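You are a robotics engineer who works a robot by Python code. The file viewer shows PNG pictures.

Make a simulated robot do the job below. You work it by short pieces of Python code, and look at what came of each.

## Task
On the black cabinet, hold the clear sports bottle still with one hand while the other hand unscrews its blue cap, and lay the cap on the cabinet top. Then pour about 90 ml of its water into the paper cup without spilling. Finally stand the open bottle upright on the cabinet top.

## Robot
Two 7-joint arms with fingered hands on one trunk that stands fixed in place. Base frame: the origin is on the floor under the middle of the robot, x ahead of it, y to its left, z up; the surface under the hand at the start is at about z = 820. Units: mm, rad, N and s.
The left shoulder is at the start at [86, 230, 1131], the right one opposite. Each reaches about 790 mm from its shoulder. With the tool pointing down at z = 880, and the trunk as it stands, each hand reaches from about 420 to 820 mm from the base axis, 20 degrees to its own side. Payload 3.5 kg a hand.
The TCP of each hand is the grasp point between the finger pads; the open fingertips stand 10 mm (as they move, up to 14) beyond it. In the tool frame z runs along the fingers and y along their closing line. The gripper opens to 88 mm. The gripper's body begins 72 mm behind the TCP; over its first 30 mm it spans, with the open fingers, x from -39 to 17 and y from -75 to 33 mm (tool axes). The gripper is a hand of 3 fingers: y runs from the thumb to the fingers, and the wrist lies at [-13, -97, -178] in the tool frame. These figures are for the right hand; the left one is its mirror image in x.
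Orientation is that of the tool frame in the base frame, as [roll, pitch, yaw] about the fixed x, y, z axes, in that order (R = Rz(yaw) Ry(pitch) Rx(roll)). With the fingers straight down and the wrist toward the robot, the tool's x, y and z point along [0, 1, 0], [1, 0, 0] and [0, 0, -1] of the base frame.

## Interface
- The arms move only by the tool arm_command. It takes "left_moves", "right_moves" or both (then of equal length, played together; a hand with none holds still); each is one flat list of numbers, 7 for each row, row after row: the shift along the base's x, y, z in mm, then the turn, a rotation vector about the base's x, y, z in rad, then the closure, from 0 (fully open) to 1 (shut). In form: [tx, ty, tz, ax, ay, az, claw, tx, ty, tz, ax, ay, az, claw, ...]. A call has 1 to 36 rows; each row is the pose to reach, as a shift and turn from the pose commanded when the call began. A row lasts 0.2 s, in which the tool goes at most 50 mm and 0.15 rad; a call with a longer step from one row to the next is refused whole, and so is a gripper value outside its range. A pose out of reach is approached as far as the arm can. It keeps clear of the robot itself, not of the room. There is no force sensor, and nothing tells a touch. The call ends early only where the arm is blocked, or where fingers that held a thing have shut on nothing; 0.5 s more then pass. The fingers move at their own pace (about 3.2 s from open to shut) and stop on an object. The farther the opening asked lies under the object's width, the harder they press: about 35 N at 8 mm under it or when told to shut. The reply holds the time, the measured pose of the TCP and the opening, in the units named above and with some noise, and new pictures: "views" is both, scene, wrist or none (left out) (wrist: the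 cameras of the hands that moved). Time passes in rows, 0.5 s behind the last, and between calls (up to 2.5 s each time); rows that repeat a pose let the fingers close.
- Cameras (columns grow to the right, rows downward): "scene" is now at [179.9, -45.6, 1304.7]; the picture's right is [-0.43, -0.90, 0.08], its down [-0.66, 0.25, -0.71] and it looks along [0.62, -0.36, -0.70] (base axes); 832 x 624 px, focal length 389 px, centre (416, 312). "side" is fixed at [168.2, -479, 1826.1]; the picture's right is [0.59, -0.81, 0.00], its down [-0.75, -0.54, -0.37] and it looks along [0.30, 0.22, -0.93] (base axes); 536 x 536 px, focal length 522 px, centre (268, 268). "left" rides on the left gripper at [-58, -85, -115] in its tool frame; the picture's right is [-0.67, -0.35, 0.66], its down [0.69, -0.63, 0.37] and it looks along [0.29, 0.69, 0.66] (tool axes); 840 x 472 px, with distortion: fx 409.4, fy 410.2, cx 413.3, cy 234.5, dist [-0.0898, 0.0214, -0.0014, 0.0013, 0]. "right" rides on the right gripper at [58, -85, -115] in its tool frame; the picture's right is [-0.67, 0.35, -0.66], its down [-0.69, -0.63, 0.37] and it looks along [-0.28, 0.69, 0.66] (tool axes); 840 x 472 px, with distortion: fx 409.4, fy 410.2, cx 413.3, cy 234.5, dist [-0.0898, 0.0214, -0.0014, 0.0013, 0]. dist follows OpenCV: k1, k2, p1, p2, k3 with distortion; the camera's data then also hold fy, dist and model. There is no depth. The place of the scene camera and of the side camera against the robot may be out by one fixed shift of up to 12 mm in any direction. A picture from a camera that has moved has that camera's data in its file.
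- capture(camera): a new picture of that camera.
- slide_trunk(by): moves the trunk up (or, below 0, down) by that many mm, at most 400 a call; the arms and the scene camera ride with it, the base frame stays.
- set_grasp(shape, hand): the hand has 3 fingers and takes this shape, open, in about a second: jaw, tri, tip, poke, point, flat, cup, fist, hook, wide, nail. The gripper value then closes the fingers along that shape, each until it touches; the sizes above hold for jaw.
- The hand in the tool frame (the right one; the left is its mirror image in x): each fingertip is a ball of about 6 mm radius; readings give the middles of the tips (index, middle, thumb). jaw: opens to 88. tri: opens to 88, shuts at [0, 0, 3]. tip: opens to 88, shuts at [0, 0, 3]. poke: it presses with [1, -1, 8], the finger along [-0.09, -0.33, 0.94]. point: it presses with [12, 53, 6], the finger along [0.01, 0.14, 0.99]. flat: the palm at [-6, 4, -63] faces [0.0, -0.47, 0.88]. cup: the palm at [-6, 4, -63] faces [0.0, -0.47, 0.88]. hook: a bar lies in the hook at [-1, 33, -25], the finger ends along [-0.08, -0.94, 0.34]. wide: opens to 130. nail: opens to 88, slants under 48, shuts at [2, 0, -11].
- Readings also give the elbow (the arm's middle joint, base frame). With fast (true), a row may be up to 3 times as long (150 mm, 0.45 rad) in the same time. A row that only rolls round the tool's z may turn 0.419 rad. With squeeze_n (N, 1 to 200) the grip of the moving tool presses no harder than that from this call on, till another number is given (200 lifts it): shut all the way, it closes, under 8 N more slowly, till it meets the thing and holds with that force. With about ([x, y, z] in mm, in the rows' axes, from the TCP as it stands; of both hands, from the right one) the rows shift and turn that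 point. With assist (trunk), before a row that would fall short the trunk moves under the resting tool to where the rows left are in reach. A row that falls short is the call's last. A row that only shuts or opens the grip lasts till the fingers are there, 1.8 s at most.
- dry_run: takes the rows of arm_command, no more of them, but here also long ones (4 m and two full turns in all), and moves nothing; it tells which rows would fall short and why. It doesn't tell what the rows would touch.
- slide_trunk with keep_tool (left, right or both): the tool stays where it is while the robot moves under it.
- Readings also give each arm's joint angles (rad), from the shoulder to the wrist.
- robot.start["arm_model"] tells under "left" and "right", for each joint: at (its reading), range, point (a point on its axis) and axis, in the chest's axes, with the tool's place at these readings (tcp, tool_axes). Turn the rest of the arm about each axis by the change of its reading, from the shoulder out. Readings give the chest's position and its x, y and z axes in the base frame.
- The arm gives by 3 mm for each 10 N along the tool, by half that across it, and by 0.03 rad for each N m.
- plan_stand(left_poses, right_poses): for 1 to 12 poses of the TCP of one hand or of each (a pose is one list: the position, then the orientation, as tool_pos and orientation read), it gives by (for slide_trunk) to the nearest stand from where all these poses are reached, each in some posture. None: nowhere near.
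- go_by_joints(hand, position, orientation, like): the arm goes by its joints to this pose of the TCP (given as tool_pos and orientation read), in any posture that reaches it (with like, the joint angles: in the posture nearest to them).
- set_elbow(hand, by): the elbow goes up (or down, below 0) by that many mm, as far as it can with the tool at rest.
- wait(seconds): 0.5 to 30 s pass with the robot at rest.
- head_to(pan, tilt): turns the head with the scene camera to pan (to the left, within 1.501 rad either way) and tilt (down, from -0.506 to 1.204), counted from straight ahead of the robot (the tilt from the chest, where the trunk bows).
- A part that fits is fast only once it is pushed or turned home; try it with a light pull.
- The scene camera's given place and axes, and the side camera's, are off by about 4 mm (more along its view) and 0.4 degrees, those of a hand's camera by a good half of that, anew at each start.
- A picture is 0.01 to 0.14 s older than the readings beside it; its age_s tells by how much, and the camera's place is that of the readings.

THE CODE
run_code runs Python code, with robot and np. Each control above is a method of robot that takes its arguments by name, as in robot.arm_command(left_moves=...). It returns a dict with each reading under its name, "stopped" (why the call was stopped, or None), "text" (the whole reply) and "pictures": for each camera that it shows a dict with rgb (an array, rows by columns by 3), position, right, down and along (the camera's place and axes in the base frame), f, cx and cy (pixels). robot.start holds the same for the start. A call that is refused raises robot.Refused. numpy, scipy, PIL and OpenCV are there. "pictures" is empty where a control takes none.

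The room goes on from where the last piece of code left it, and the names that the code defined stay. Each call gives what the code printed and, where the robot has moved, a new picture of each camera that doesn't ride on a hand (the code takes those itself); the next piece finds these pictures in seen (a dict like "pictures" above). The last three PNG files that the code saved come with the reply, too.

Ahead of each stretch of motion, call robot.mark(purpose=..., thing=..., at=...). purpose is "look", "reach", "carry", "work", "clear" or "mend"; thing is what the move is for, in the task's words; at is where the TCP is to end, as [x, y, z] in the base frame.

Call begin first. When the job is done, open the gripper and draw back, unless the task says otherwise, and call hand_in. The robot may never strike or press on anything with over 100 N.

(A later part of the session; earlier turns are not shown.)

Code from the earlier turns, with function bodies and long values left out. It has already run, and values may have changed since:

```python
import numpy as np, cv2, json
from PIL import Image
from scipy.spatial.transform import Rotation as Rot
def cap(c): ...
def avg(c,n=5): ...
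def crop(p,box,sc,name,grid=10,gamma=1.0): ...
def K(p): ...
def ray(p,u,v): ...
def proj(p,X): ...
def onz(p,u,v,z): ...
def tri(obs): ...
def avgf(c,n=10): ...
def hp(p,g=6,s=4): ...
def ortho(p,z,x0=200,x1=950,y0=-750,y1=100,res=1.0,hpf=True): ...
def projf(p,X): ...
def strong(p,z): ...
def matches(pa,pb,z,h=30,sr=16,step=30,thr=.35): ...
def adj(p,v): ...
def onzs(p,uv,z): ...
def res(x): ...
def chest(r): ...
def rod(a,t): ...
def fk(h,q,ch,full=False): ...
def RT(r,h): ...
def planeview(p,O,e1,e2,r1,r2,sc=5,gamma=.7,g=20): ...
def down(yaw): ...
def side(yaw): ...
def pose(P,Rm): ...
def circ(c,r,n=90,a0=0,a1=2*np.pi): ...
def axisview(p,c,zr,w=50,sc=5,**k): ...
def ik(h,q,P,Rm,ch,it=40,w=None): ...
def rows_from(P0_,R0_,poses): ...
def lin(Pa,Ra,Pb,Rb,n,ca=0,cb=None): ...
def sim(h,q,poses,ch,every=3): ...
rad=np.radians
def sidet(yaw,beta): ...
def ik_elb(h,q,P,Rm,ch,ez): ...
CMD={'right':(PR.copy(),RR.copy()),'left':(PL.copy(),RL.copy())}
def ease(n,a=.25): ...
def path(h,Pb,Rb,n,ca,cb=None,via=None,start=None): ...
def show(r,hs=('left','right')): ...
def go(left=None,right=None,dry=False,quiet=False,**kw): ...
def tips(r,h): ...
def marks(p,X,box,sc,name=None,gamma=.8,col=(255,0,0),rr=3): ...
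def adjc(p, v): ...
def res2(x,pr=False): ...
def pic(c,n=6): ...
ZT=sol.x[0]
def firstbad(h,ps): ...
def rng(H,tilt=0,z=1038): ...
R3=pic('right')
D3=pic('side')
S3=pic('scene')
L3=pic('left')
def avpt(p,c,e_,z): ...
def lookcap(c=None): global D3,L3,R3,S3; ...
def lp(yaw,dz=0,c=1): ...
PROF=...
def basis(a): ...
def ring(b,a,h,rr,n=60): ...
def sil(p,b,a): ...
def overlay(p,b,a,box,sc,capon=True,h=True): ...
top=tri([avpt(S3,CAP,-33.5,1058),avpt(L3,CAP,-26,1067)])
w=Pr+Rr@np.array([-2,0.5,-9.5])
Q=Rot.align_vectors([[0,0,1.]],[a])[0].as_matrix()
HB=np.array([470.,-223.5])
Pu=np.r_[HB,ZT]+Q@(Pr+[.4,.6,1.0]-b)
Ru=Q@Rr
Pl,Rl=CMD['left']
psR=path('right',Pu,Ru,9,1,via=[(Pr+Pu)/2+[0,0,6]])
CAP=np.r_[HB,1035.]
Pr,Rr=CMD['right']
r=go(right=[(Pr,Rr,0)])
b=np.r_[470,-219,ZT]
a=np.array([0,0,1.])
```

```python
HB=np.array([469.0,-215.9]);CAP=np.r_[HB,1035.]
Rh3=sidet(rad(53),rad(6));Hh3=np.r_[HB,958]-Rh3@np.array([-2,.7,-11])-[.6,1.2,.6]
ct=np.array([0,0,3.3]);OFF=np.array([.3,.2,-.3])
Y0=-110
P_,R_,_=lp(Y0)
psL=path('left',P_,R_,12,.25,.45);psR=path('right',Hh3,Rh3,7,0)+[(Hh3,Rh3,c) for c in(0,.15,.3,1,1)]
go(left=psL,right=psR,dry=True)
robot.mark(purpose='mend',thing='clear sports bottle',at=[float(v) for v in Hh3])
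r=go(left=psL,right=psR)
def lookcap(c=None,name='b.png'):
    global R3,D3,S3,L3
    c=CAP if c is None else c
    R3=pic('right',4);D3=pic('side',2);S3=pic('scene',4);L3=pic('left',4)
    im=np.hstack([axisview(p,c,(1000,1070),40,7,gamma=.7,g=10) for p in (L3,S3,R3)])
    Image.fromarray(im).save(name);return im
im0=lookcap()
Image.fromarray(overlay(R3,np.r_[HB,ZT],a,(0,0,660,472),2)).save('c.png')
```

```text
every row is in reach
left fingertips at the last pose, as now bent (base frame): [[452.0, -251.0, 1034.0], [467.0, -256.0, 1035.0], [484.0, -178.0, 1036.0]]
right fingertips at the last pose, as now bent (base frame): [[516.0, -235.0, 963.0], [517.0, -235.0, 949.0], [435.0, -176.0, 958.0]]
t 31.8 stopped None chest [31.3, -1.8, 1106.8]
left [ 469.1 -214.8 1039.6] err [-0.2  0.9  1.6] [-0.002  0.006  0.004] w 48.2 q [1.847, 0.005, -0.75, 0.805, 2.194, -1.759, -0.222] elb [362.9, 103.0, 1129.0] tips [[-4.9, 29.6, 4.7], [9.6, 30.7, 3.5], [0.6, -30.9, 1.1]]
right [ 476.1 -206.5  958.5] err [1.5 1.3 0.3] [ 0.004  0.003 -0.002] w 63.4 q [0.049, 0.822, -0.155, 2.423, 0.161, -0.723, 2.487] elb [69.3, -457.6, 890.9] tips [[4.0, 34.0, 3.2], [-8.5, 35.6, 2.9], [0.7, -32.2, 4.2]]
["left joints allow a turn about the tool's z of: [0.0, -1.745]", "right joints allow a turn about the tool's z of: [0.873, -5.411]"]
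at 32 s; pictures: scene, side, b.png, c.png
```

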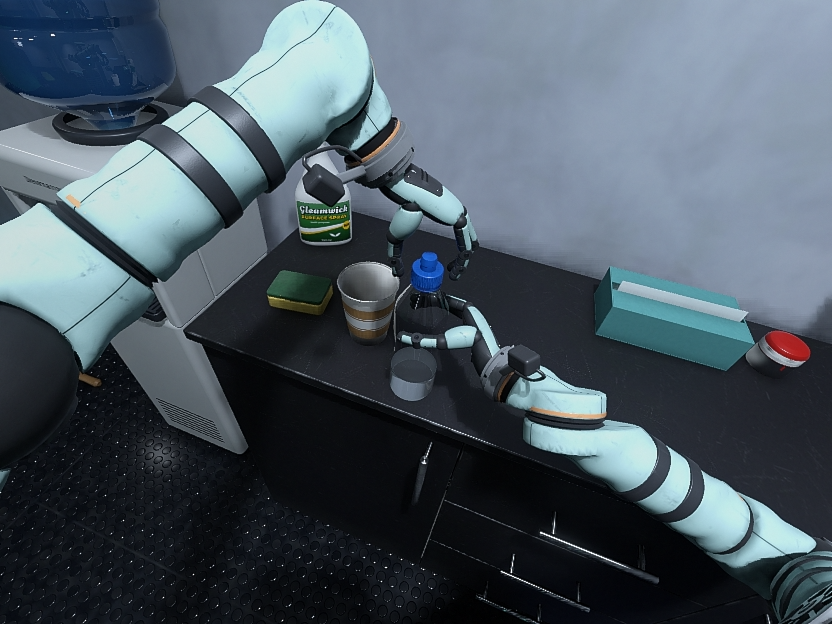

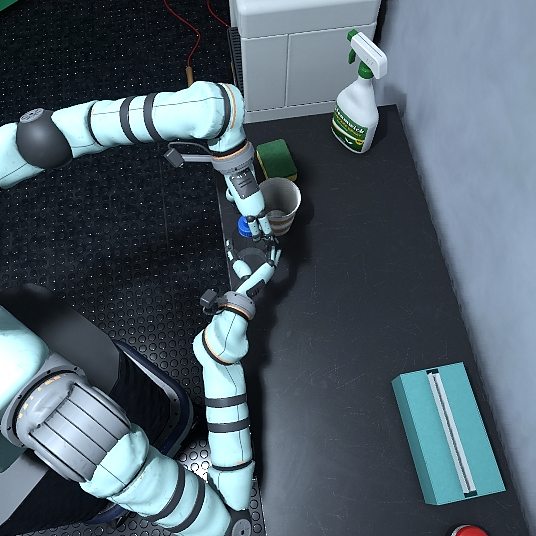

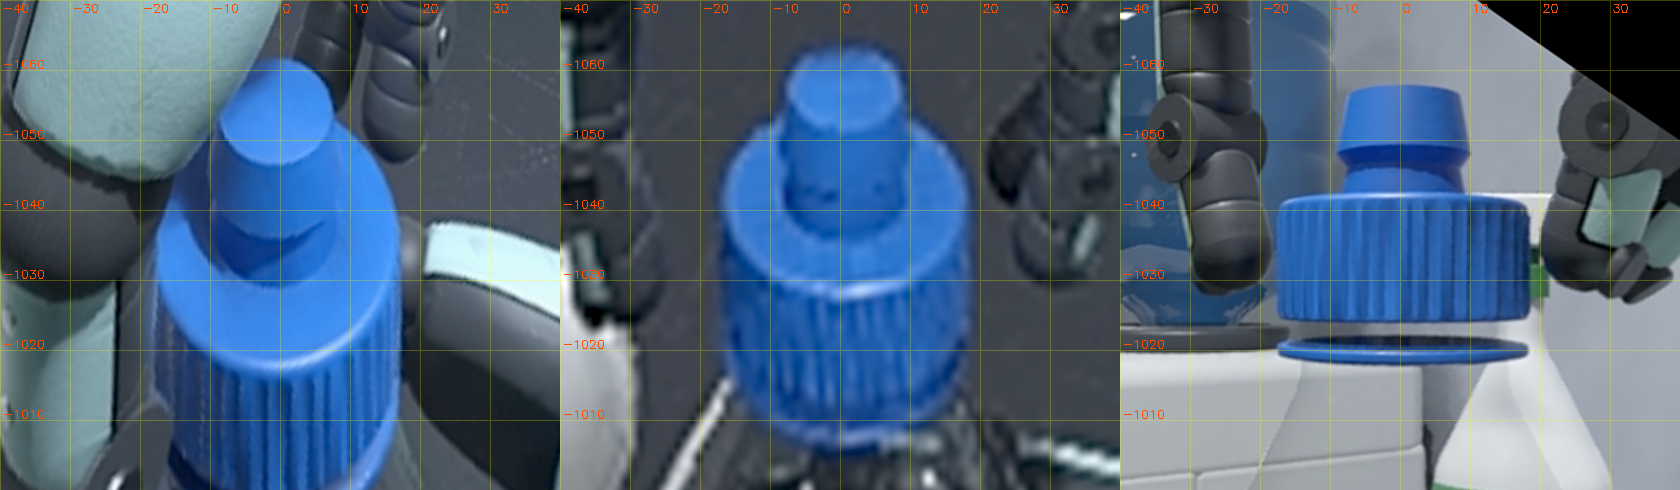

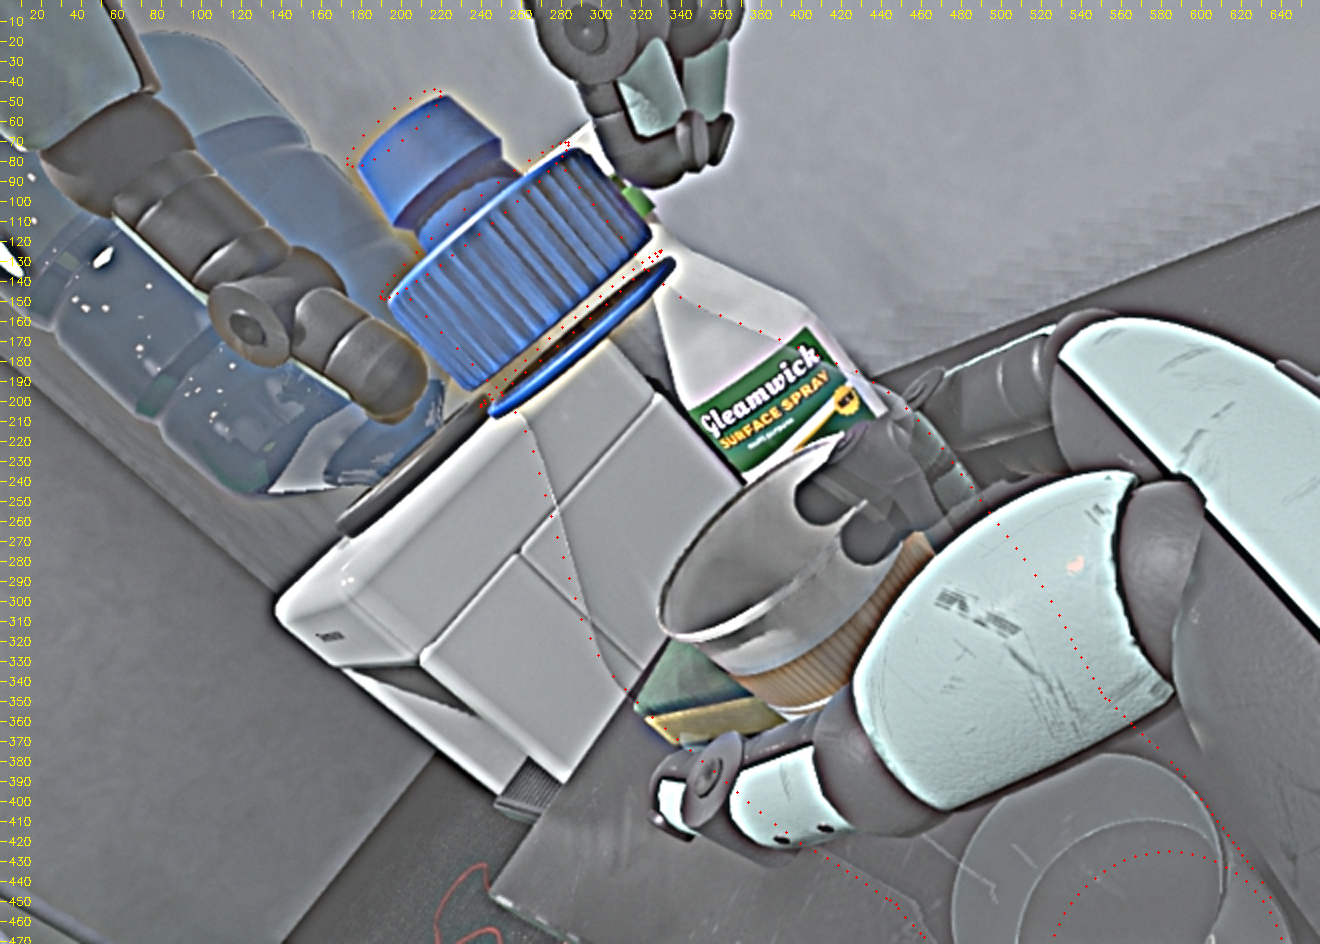

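```python
th=tri([avpt(S3,CAP,-32,1030.5),avpt(R3,CAP,-24,1033.5)]);ix=tri([avpt(S3,CAP,31,1034.5),avpt(R3,CAP,27.5,1034.5)]);cp=tri([avpt(S3,CAP,.7,1057),avpt(R3,CAP,.5,1056.3)])
Pl,Rl=RT(r,'left')
for n,v in(('thumb',th),('index',ix),('cap',cp)): print(n,v,Rl.T@(v[0]-Pl))
```

```text
thumb (array([ 480.5, -185.8, 1034.6]), [0.5, 0.5]) [  0.946 -31.164   4.883]
index (array([ 453.8, -242.9, 1033.5]), [0.2, 0.2]) [-4.865 31.596  6.238]
cap (array([ 469.1, -216.6, 1056.4]), [0.2, 0.2]) [  0.525   1.754 -16.797]
at 32 s; pictures: none, as the robot has not moved
```

```python
CAP=np.array([469.0,-216.5,1035.]);ct=np.array([.5,0,3.3]);OFF=np.array([.3,-.2,-.3])
Hh4=Hh3+[0,0,-3]
robot.mark(purpose='work',thing='blue cap',at=[float(v) for v in lp(-10)[0]])
r=go(left=[lp(Y0,0,.5),lp(Y0,0,1)],right=[(Hh4,Rh3,1)]*2)
im1=lookcap()
r=go(left=[lp(Y0+4),lp(Y0+8)]);show(r,['right'])
im2=lookcap();Image.fromarray(np.vstack([im0,im1,im2])).save('b.png')
```

```text
t 33.4 stopped None chest [30.9, -1.5, 1106.7]
left [ 469.3 -215.6 1038.1] err [0.5 0.9 0.1] [-0.002  0.006  0.005] w 22.3 q [1.848, 0.002, -0.75, 0.798, 2.19, -1.756, -0.223] elb [361.7, 101.5, 1129.7] tips [[-4.9, 18.1, 3.6], [8.8, 17.6, 2.3], [-0.3, -19.3, 2.6]]
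right [ 476.4 -207.   958.2] err [1.8 0.8 3. ] [-0.002  0.009  0.   ] w 61.0 q [0.049, 0.824, -0.157, 2.417, 0.162, -0.721, 2.482] elb [68.9, -456.4, 889.5] tips [[5.5, 33.9, 4.7], [-8.5, 35.6, 2.9], [2.3, -32.0, 4.2]]
["left joints allow a turn about the tool's z of: [0.0, -1.745]", "right joints allow a turn about the tool's z of: [0.873, -5.411]"]
t 34.3 stopped None chest [30.6, -1.4, 1106.8]
left [ 469.  -215.7 1038.3] err [0.2 0.9 0.3] [-0.004  0.001 -0.002] w 21.0 q [1.815, 0.052, -0.792, 0.939, 2.1, -1.66, -0.068] elb [369.6, 115.2, 1126.2] tips [[-4.9, 18.1, 3.6], [8.8, 17.6, 2.3], [3.4, -19.5, 1.5]]
["left joints allow a turn about the tool's z of: [0.175, -1.571]"]
t 34.3 stopped None chest [30.6, -1.4, 1106.8]
right [ 476.3 -207.   958.1] err [1.7 0.8 2.9] [-0.004  0.005  0.004] w 61.1 q [0.049, 0.827, -0.157, 2.416, 0.164, -0.716, 2.482] elb [70.8, -458.2, 892.9] tips [[5.5, 33.9, 4.7], [-8.5, 35.6, 2.9], [2.3, -32.0, 4.2]]
at 34 s; pictures: scene, side, b.png
```

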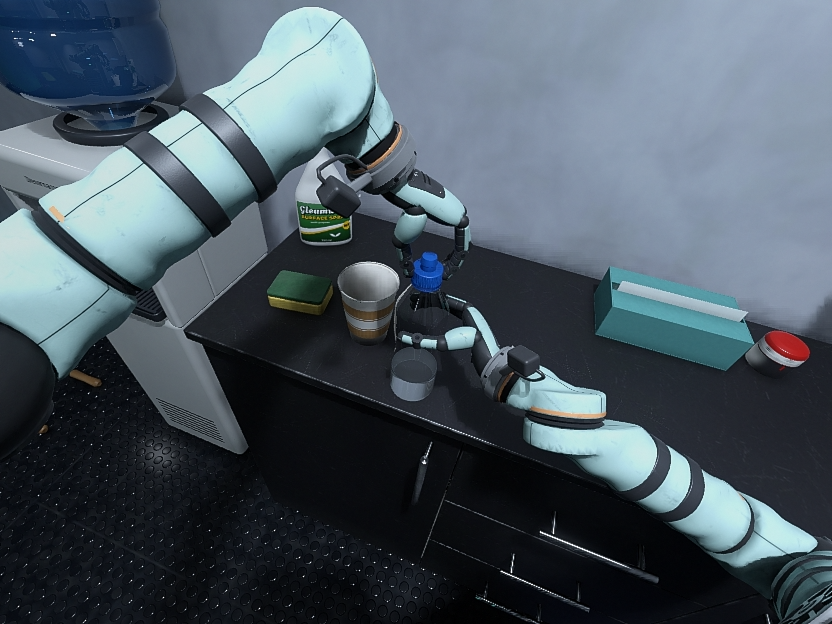

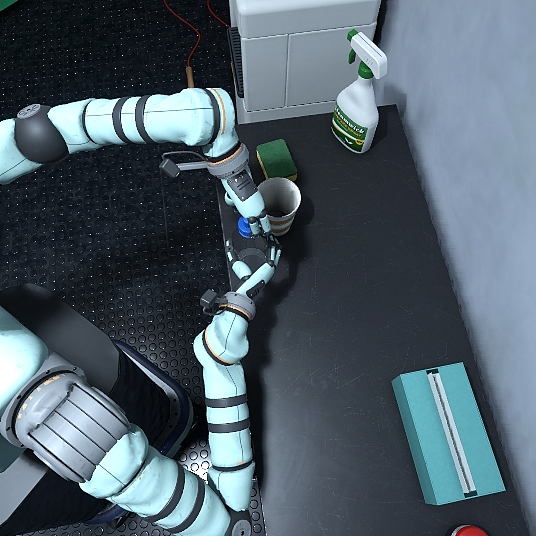

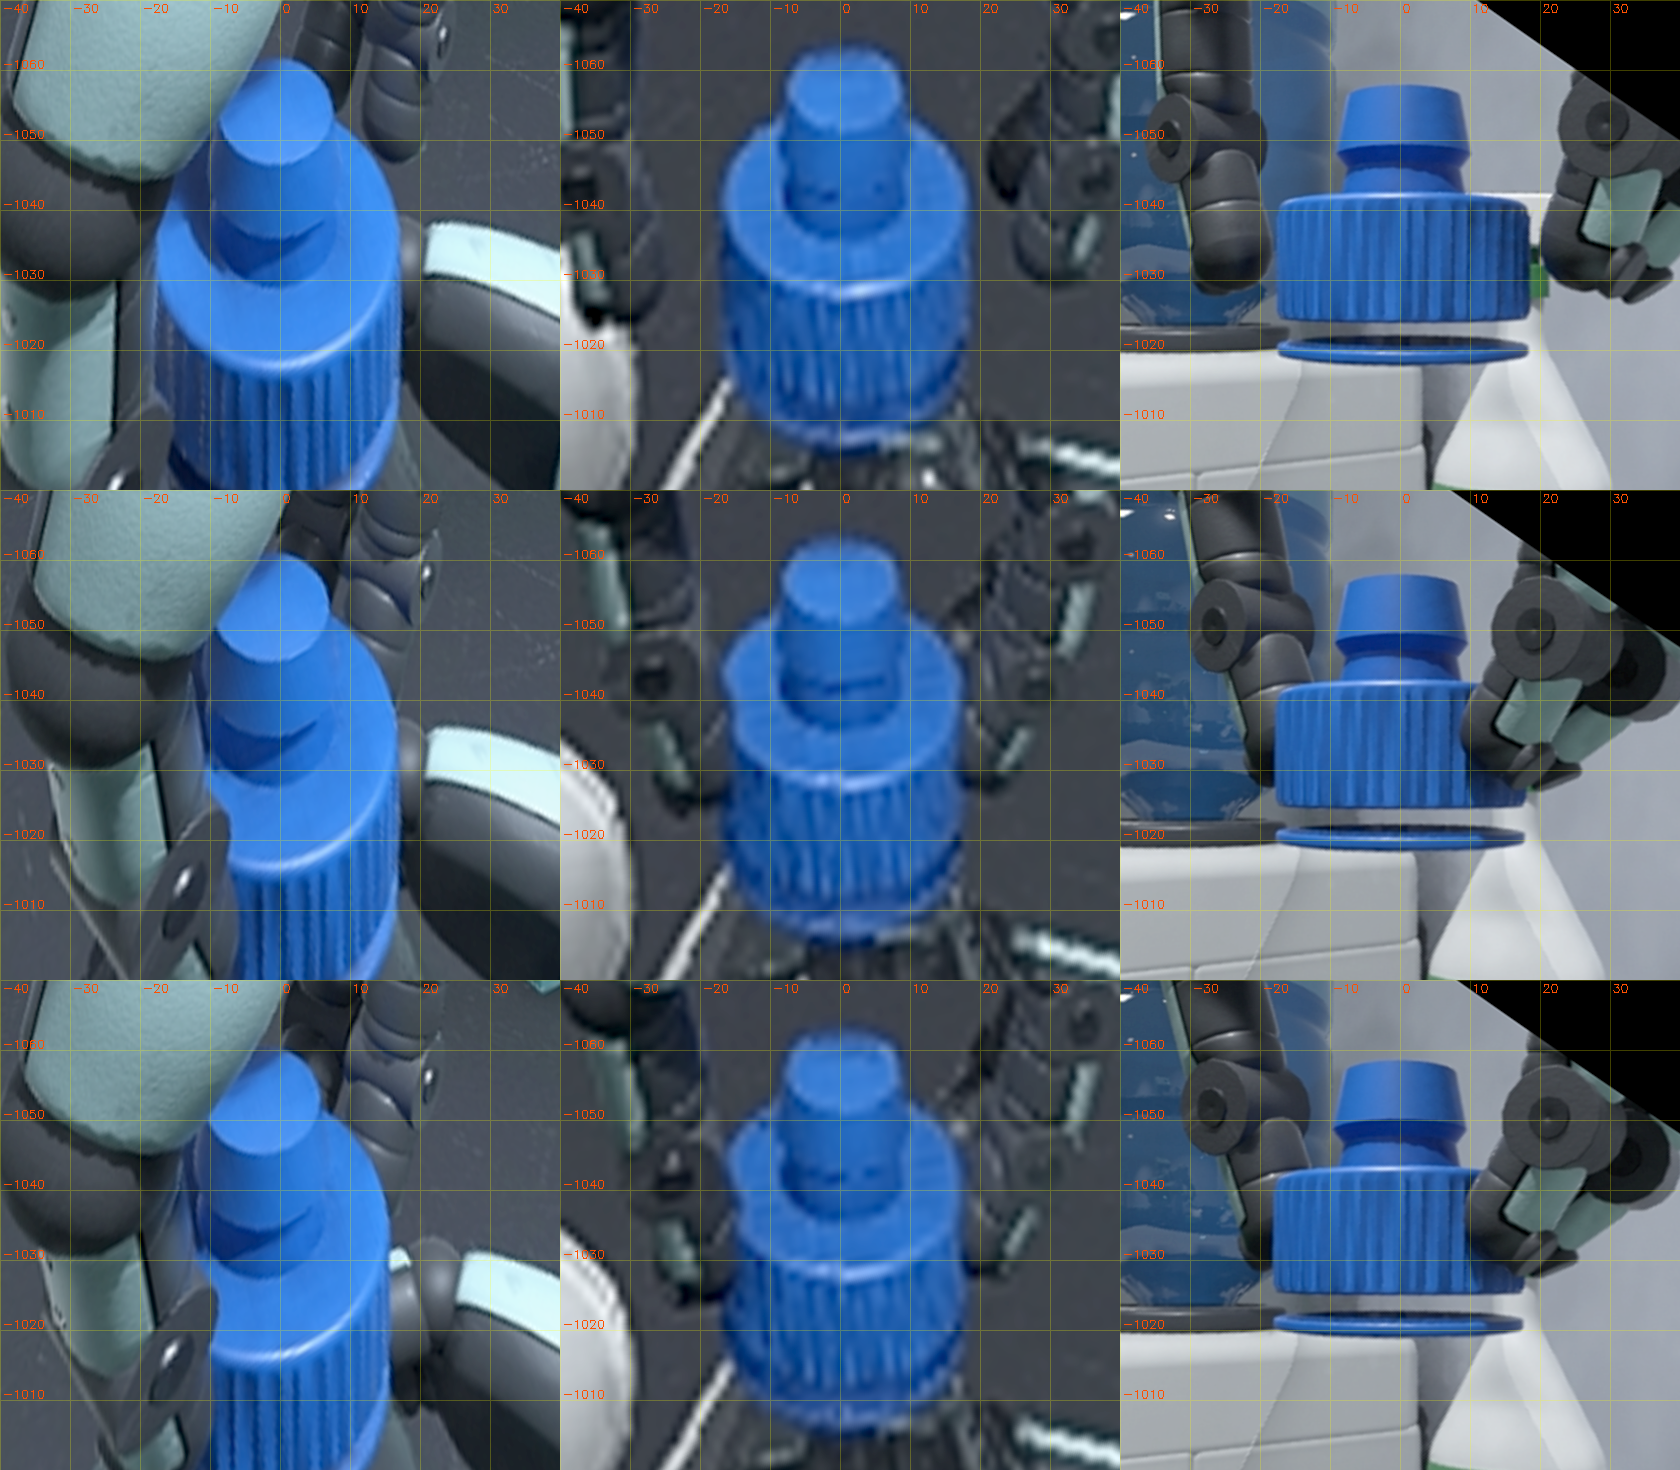

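```python
def capedges(im):
    # im: R panel (7 px/mm): centre from the nozzle, ring gap
    f=im.astype(float);bl=f[...,2]-f[...,0]
    row=bl[int((1070-1053)*7)-4:int((1070-1053)*7)+4].mean(0);m=np.where(row[180:400]>80)[0]+180
    return (m.min()+m.max())/2/7-40,(m.max()-m.min())/7
def unwrap(im,dist=135):
    c,_=capedges(im);t=np.radians(np.arange(-70,70,.25));x=17.5*np.sin(t)*dist/(dist-17.5*np.cos(t))+c
    g=im[int((1070-1038)*7):int((1070-1028)*7),:,1].astype(float).mean(0)
    return np.interp((x+40)*7,np.arange(len(g)),g)
def strip(ims):
    rows=[]
    for im in ims:
        u=unwrap(im[:,1120:]);from scipy.ndimage import gaussian_filter1d as gf
        u=u/gf(u,25);rows+= [np.tile(np.clip(128+(u-1)*500,0,255),(30,1)),np.zeros((2,len(u)))]
    im=cv2.resize(np.vstack(rows).astype(np.uint8),None,fx=2.5,fy=1.5);im=np.dstack([im]*3).copy()
    for k in range(0,15): cv2.line(im,(k*100,0),(k*100,im.shape[0]),(255,0,0),1)
    return im
IMS=[im0,im1,im2]
print([capedges(i[:,1120:]) for i in IMS])
Image.fromarray(strip(IMS)).save('a.png')
```

```text
[(np.float64(-0.0714285714285694), np.float64(16.142857142857142)), (np.float64(-0.5), np.float64(15.571428571428571)), (np.float64(-0.7857142857142847), np.float64(15.857142857142858))]
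at 34 s; pictures: a.png
```

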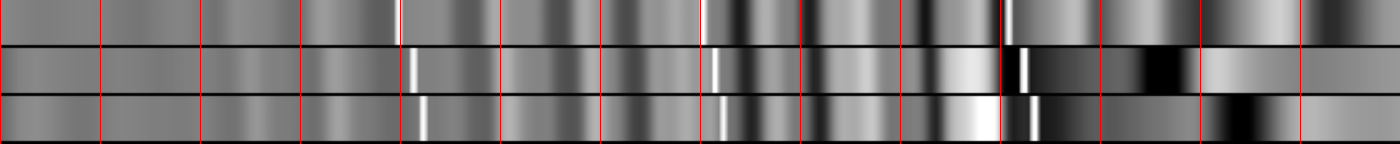

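```python
r=go(left=[lp(Y0+12),lp(Y0+16)]);show(r,['right'])
IMS.append(lookcap());Image.fromarray(np.vstack(IMS[-2:])).save('b.png');Image.fromarray(strip(IMS)).save('a.png')
Image.fromarray(np.vstack([L3['rgb'],R3['rgb']])).save('c.png')
```

```text
t 35.1 stopped None chest [30.6, -1.5, 1106.8]
left [ 468.9 -216.  1038.4] err [0.1 0.7 0.4] [-0.005  0.004 -0.01 ] w 20.0 q [1.801, 0.091, -0.827, 1.033, 2.023, -1.588, 0.082] elb [375.4, 128.2, 1121.9] tips [[-5.8, 16.8, 3.6], [8.9, 18.2, 3.2], [5.9, -20.3, 2.1]]
["left joints allow a turn about the tool's z of: [0.349, -1.396]"]
t 35.1 stopped None chest [30.6, -1.5, 1106.8]
right [ 476.5 -206.9  958.4] err [1.9 0.9 3.2] [-0.002  0.008  0.012] w 60.7 q [0.051, 0.836, -0.157, 2.414, 0.171, -0.71, 2.482] elb [69.3, -458.5, 892.8] tips [[6.0, 35.3, 4.3], [-8.1, 35.0, 3.3], [0.7, -31.1, 3.4]]
at 35 s; pictures: scene, side, b.png, a.png, c.png
```

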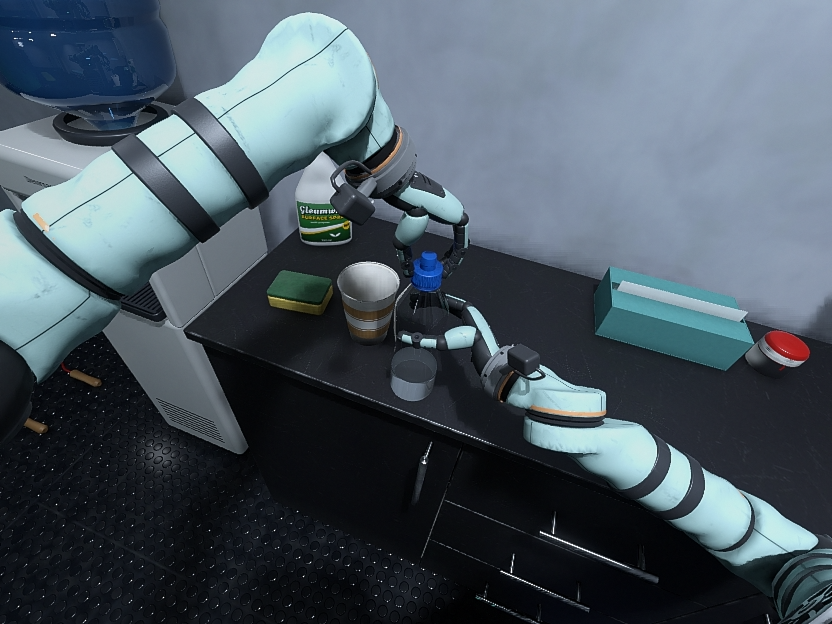

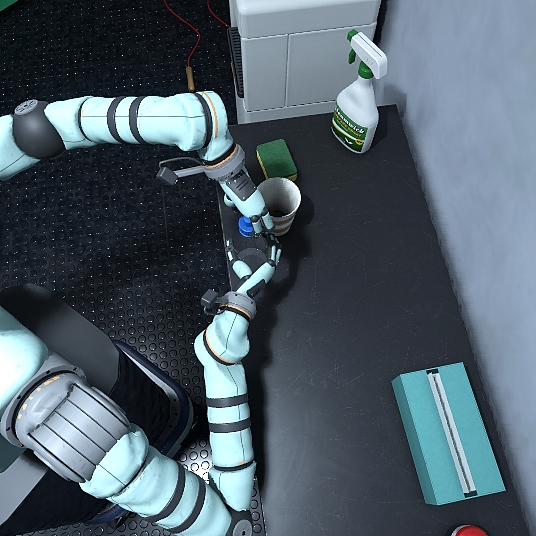

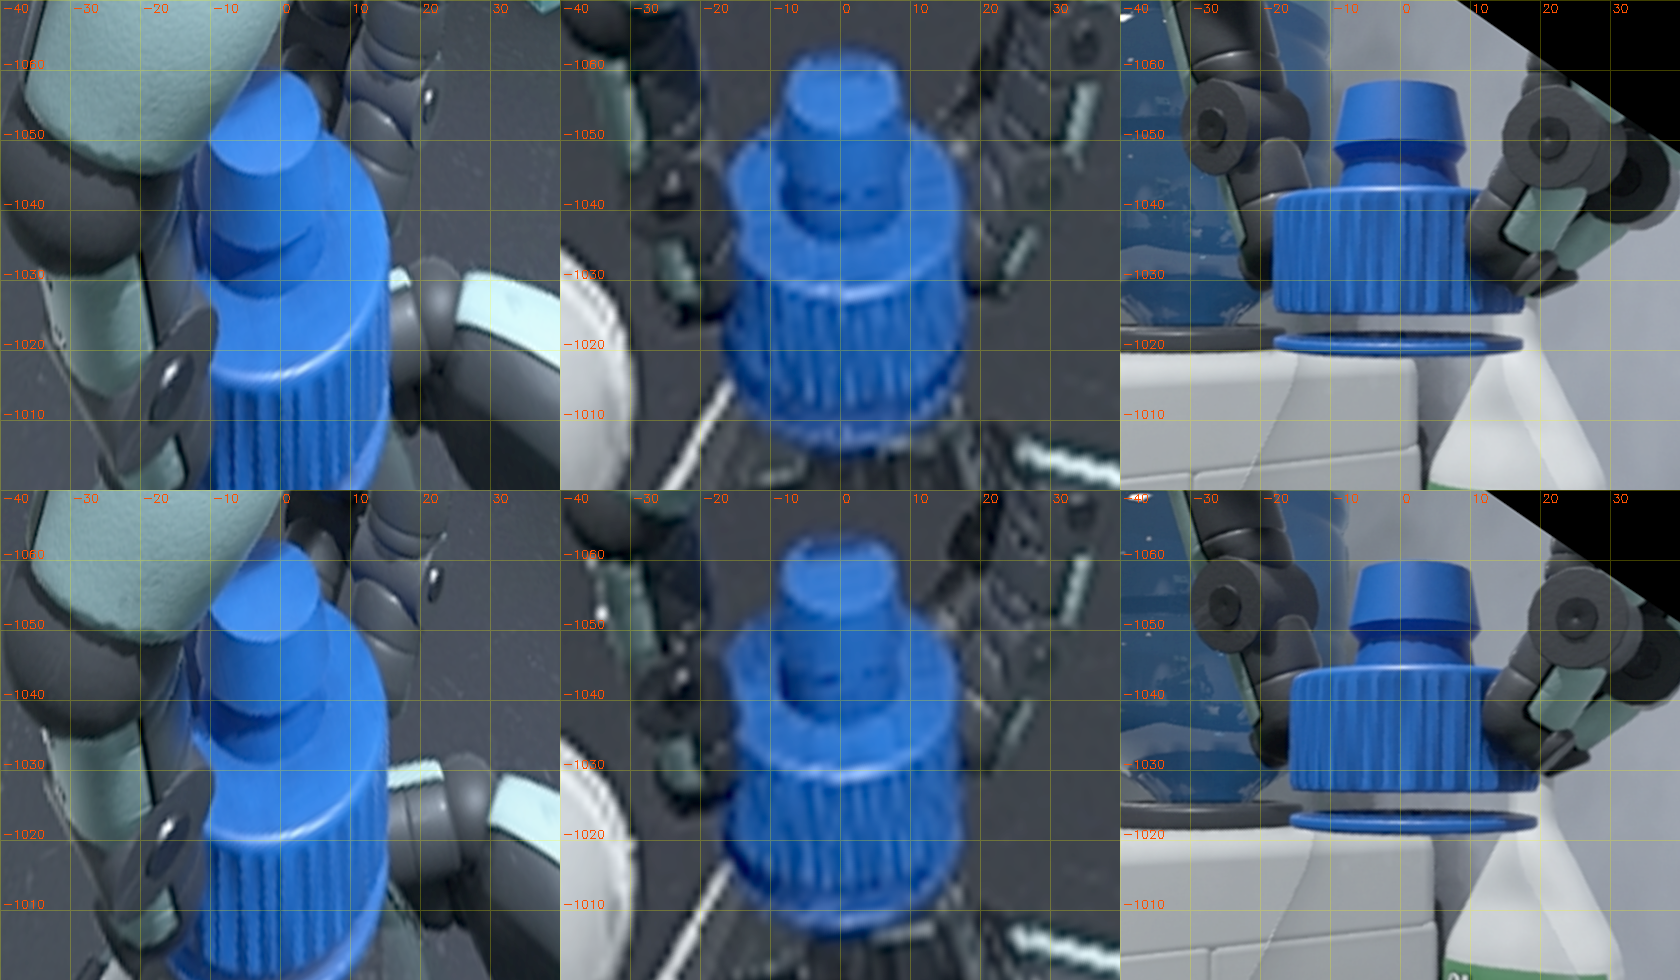

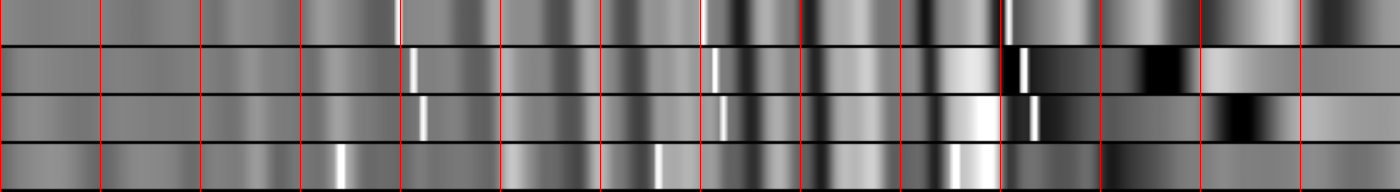

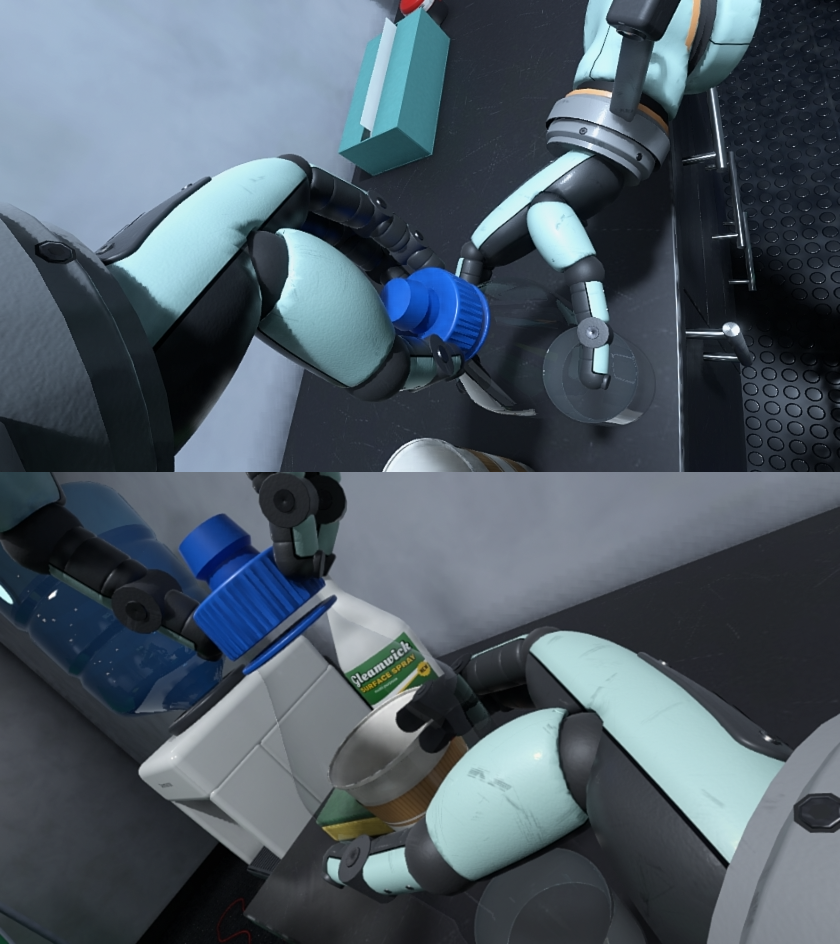

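```python
ct=np.array([1.5,0,3.3])
r=go(left=[lp(Y0+19.5),lp(Y0+23)]);show(r,['right'])
IMS.append(lookcap());Image.fromarray(np.vstack(IMS[-2:])).save('b.png');Image.fromarray(strip(IMS)).save('a.png')
```

```text
t 36.0 stopped None chest [30.5, -1.7, 1106.8]
left [ 468.3 -216.3 1037.7] err [ 0.5  0.5 -0.3] [-0.001  0.004 -0.012] w 19.6 q [1.799, 0.122, -0.866, 1.115, 1.95, -1.536, 0.236] elb [378.3, 134.9, 1126.6] tips [[-8.0, 16.5, 3.1], [8.9, 18.2, 3.2], [5.9, -20.3, 2.1]]
["left joints allow a turn about the tool's z of: [0.524, -1.396]"]
t 36.0 stopped None chest [30.5, -1.7, 1106.8]
right [ 476.  -206.7  958.4] err [1.4 1.1 3.2] [-0.003  0.009  0.015] w 60.7 q [0.051, 0.84, -0.157, 2.414, 0.173, -0.703, 2.48] elb [69.8, -459.2, 893.9] tips [[6.5, 34.2, 4.5], [-8.1, 35.0, 3.3], [0.7, -31.1, 3.4]]
at 36 s; pictures: scene, side, b.png, a.png
```

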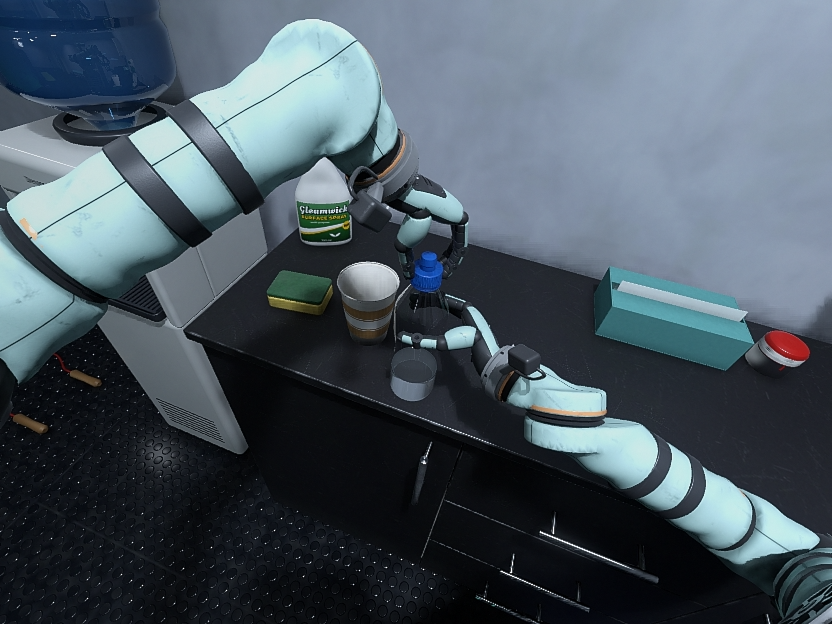

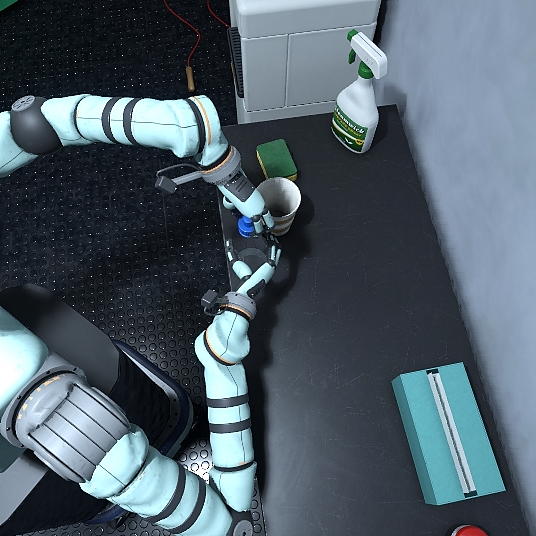

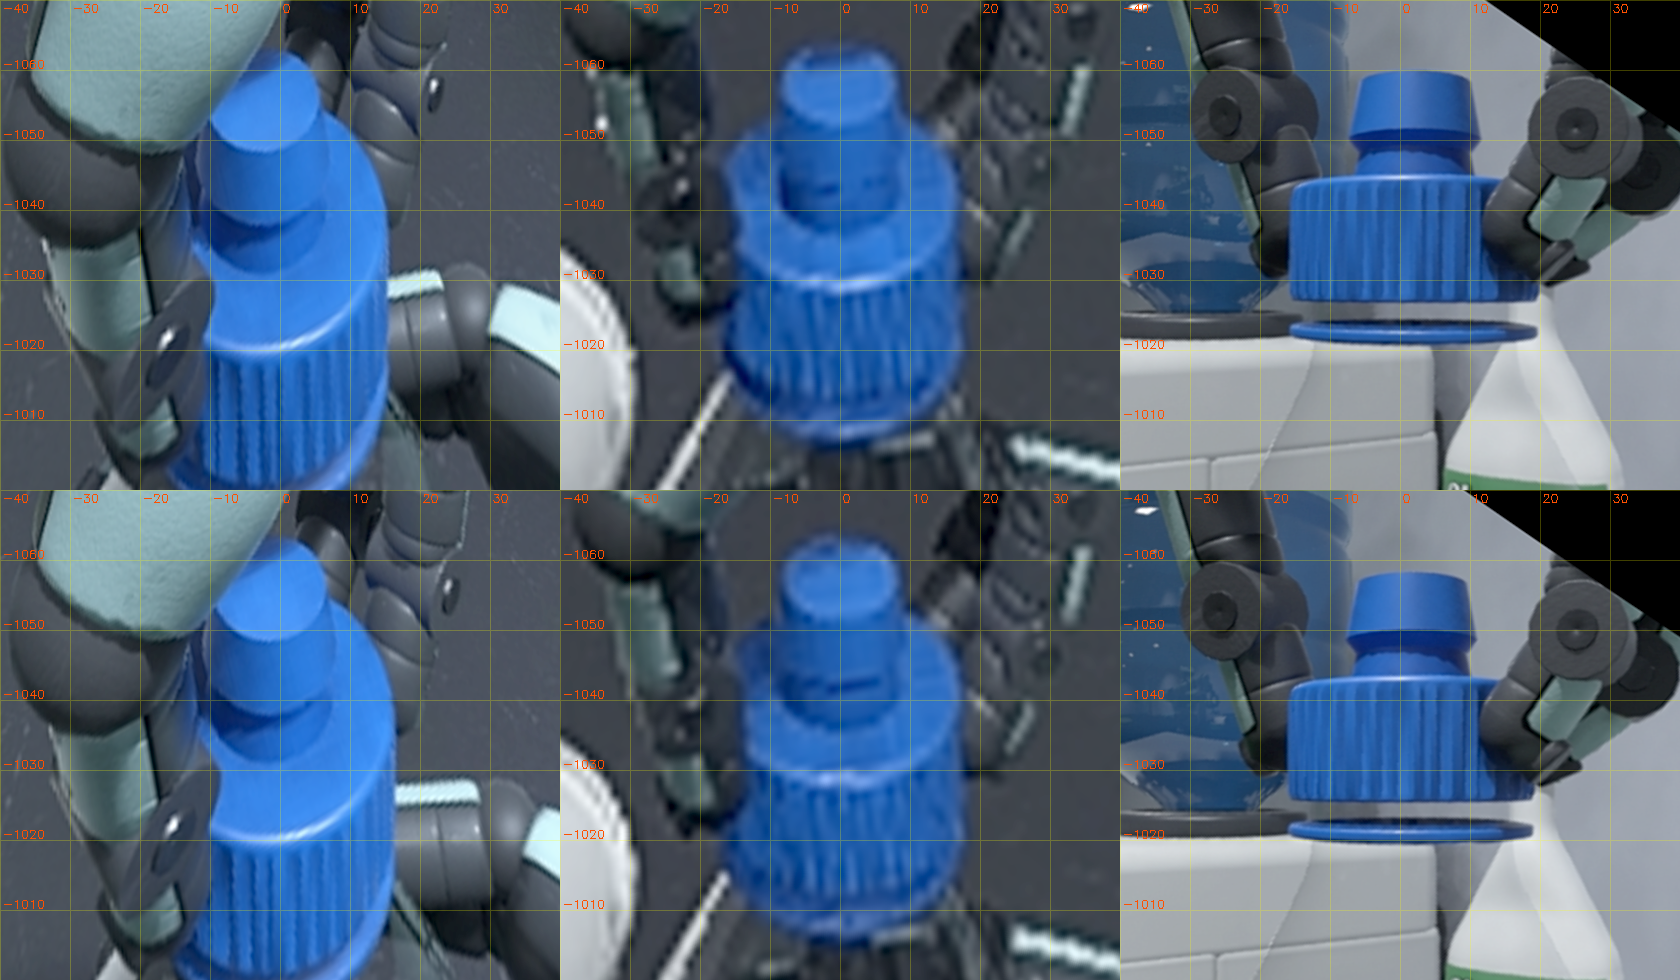

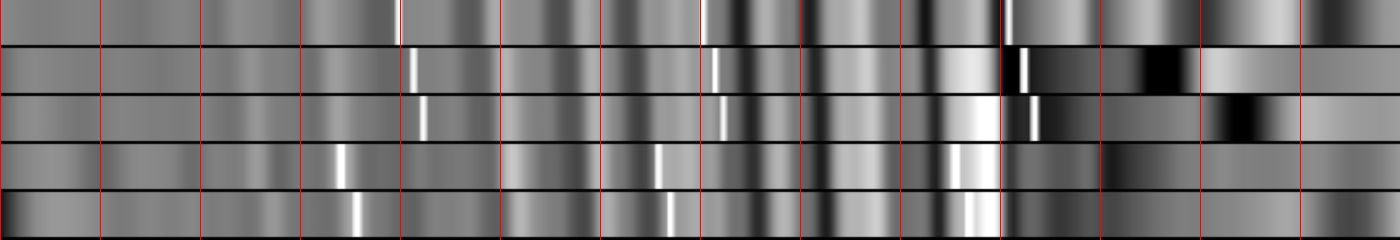

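```python
RAW=[(L3,R3)]
def raws(n=3):
    Image.fromarray(np.hstack([np.vstack([crop(l,(350,230,510,390),4,None,gamma=.6),crop(q,(170,30,350,210),4,None,gamma=.6)[:,:640]]) for l,q in RAW[-n:]])).save('c.png')
r=go(left=[lp(Y0+26.5),lp(Y0+30)]);show(r,['right'])
IMS.append(lookcap());Image.fromarray(np.vstack(IMS[-2:])).save('b.png');Image.fromarray(strip(IMS)).save('a.png');RAW.append((L3,R3));raws()
```

```text
t 36.8 stopped None chest [30.6, -1.5, 1106.8]
left [ 467.1 -217.5 1039.1] err [-0.7 -0.5  1.1] [-0.011  0.002 -0.022] w 19.2 q [1.803, 0.148, -0.899, 1.18, 1.878, -1.491, 0.379] elb [378.4, 142.0, 1124.7] tips [[-8.0, 16.5, 3.1], [7.3, 19.6, 3.0], [7.4, -20.3, 2.4]]
["left joints allow a turn about the tool's z of: [0.524, -1.222]"]
t 36.8 stopped None chest [30.6, -1.5, 1106.8]
right [ 476.2 -206.6  958.4] err [1.6 1.2 3.2] [-0.002  0.007  0.02 ] w 60.7 q [0.051, 0.848, -0.155, 2.41, 0.178, -0.695, 2.478] elb [69.8, -461.1, 893.3] tips [[6.5, 34.2, 4.5], [-8.1, 35.0, 3.3], [0.7, -31.1, 3.4]]
at 37 s; pictures: scene, side, b.png, a.png, c.png
```

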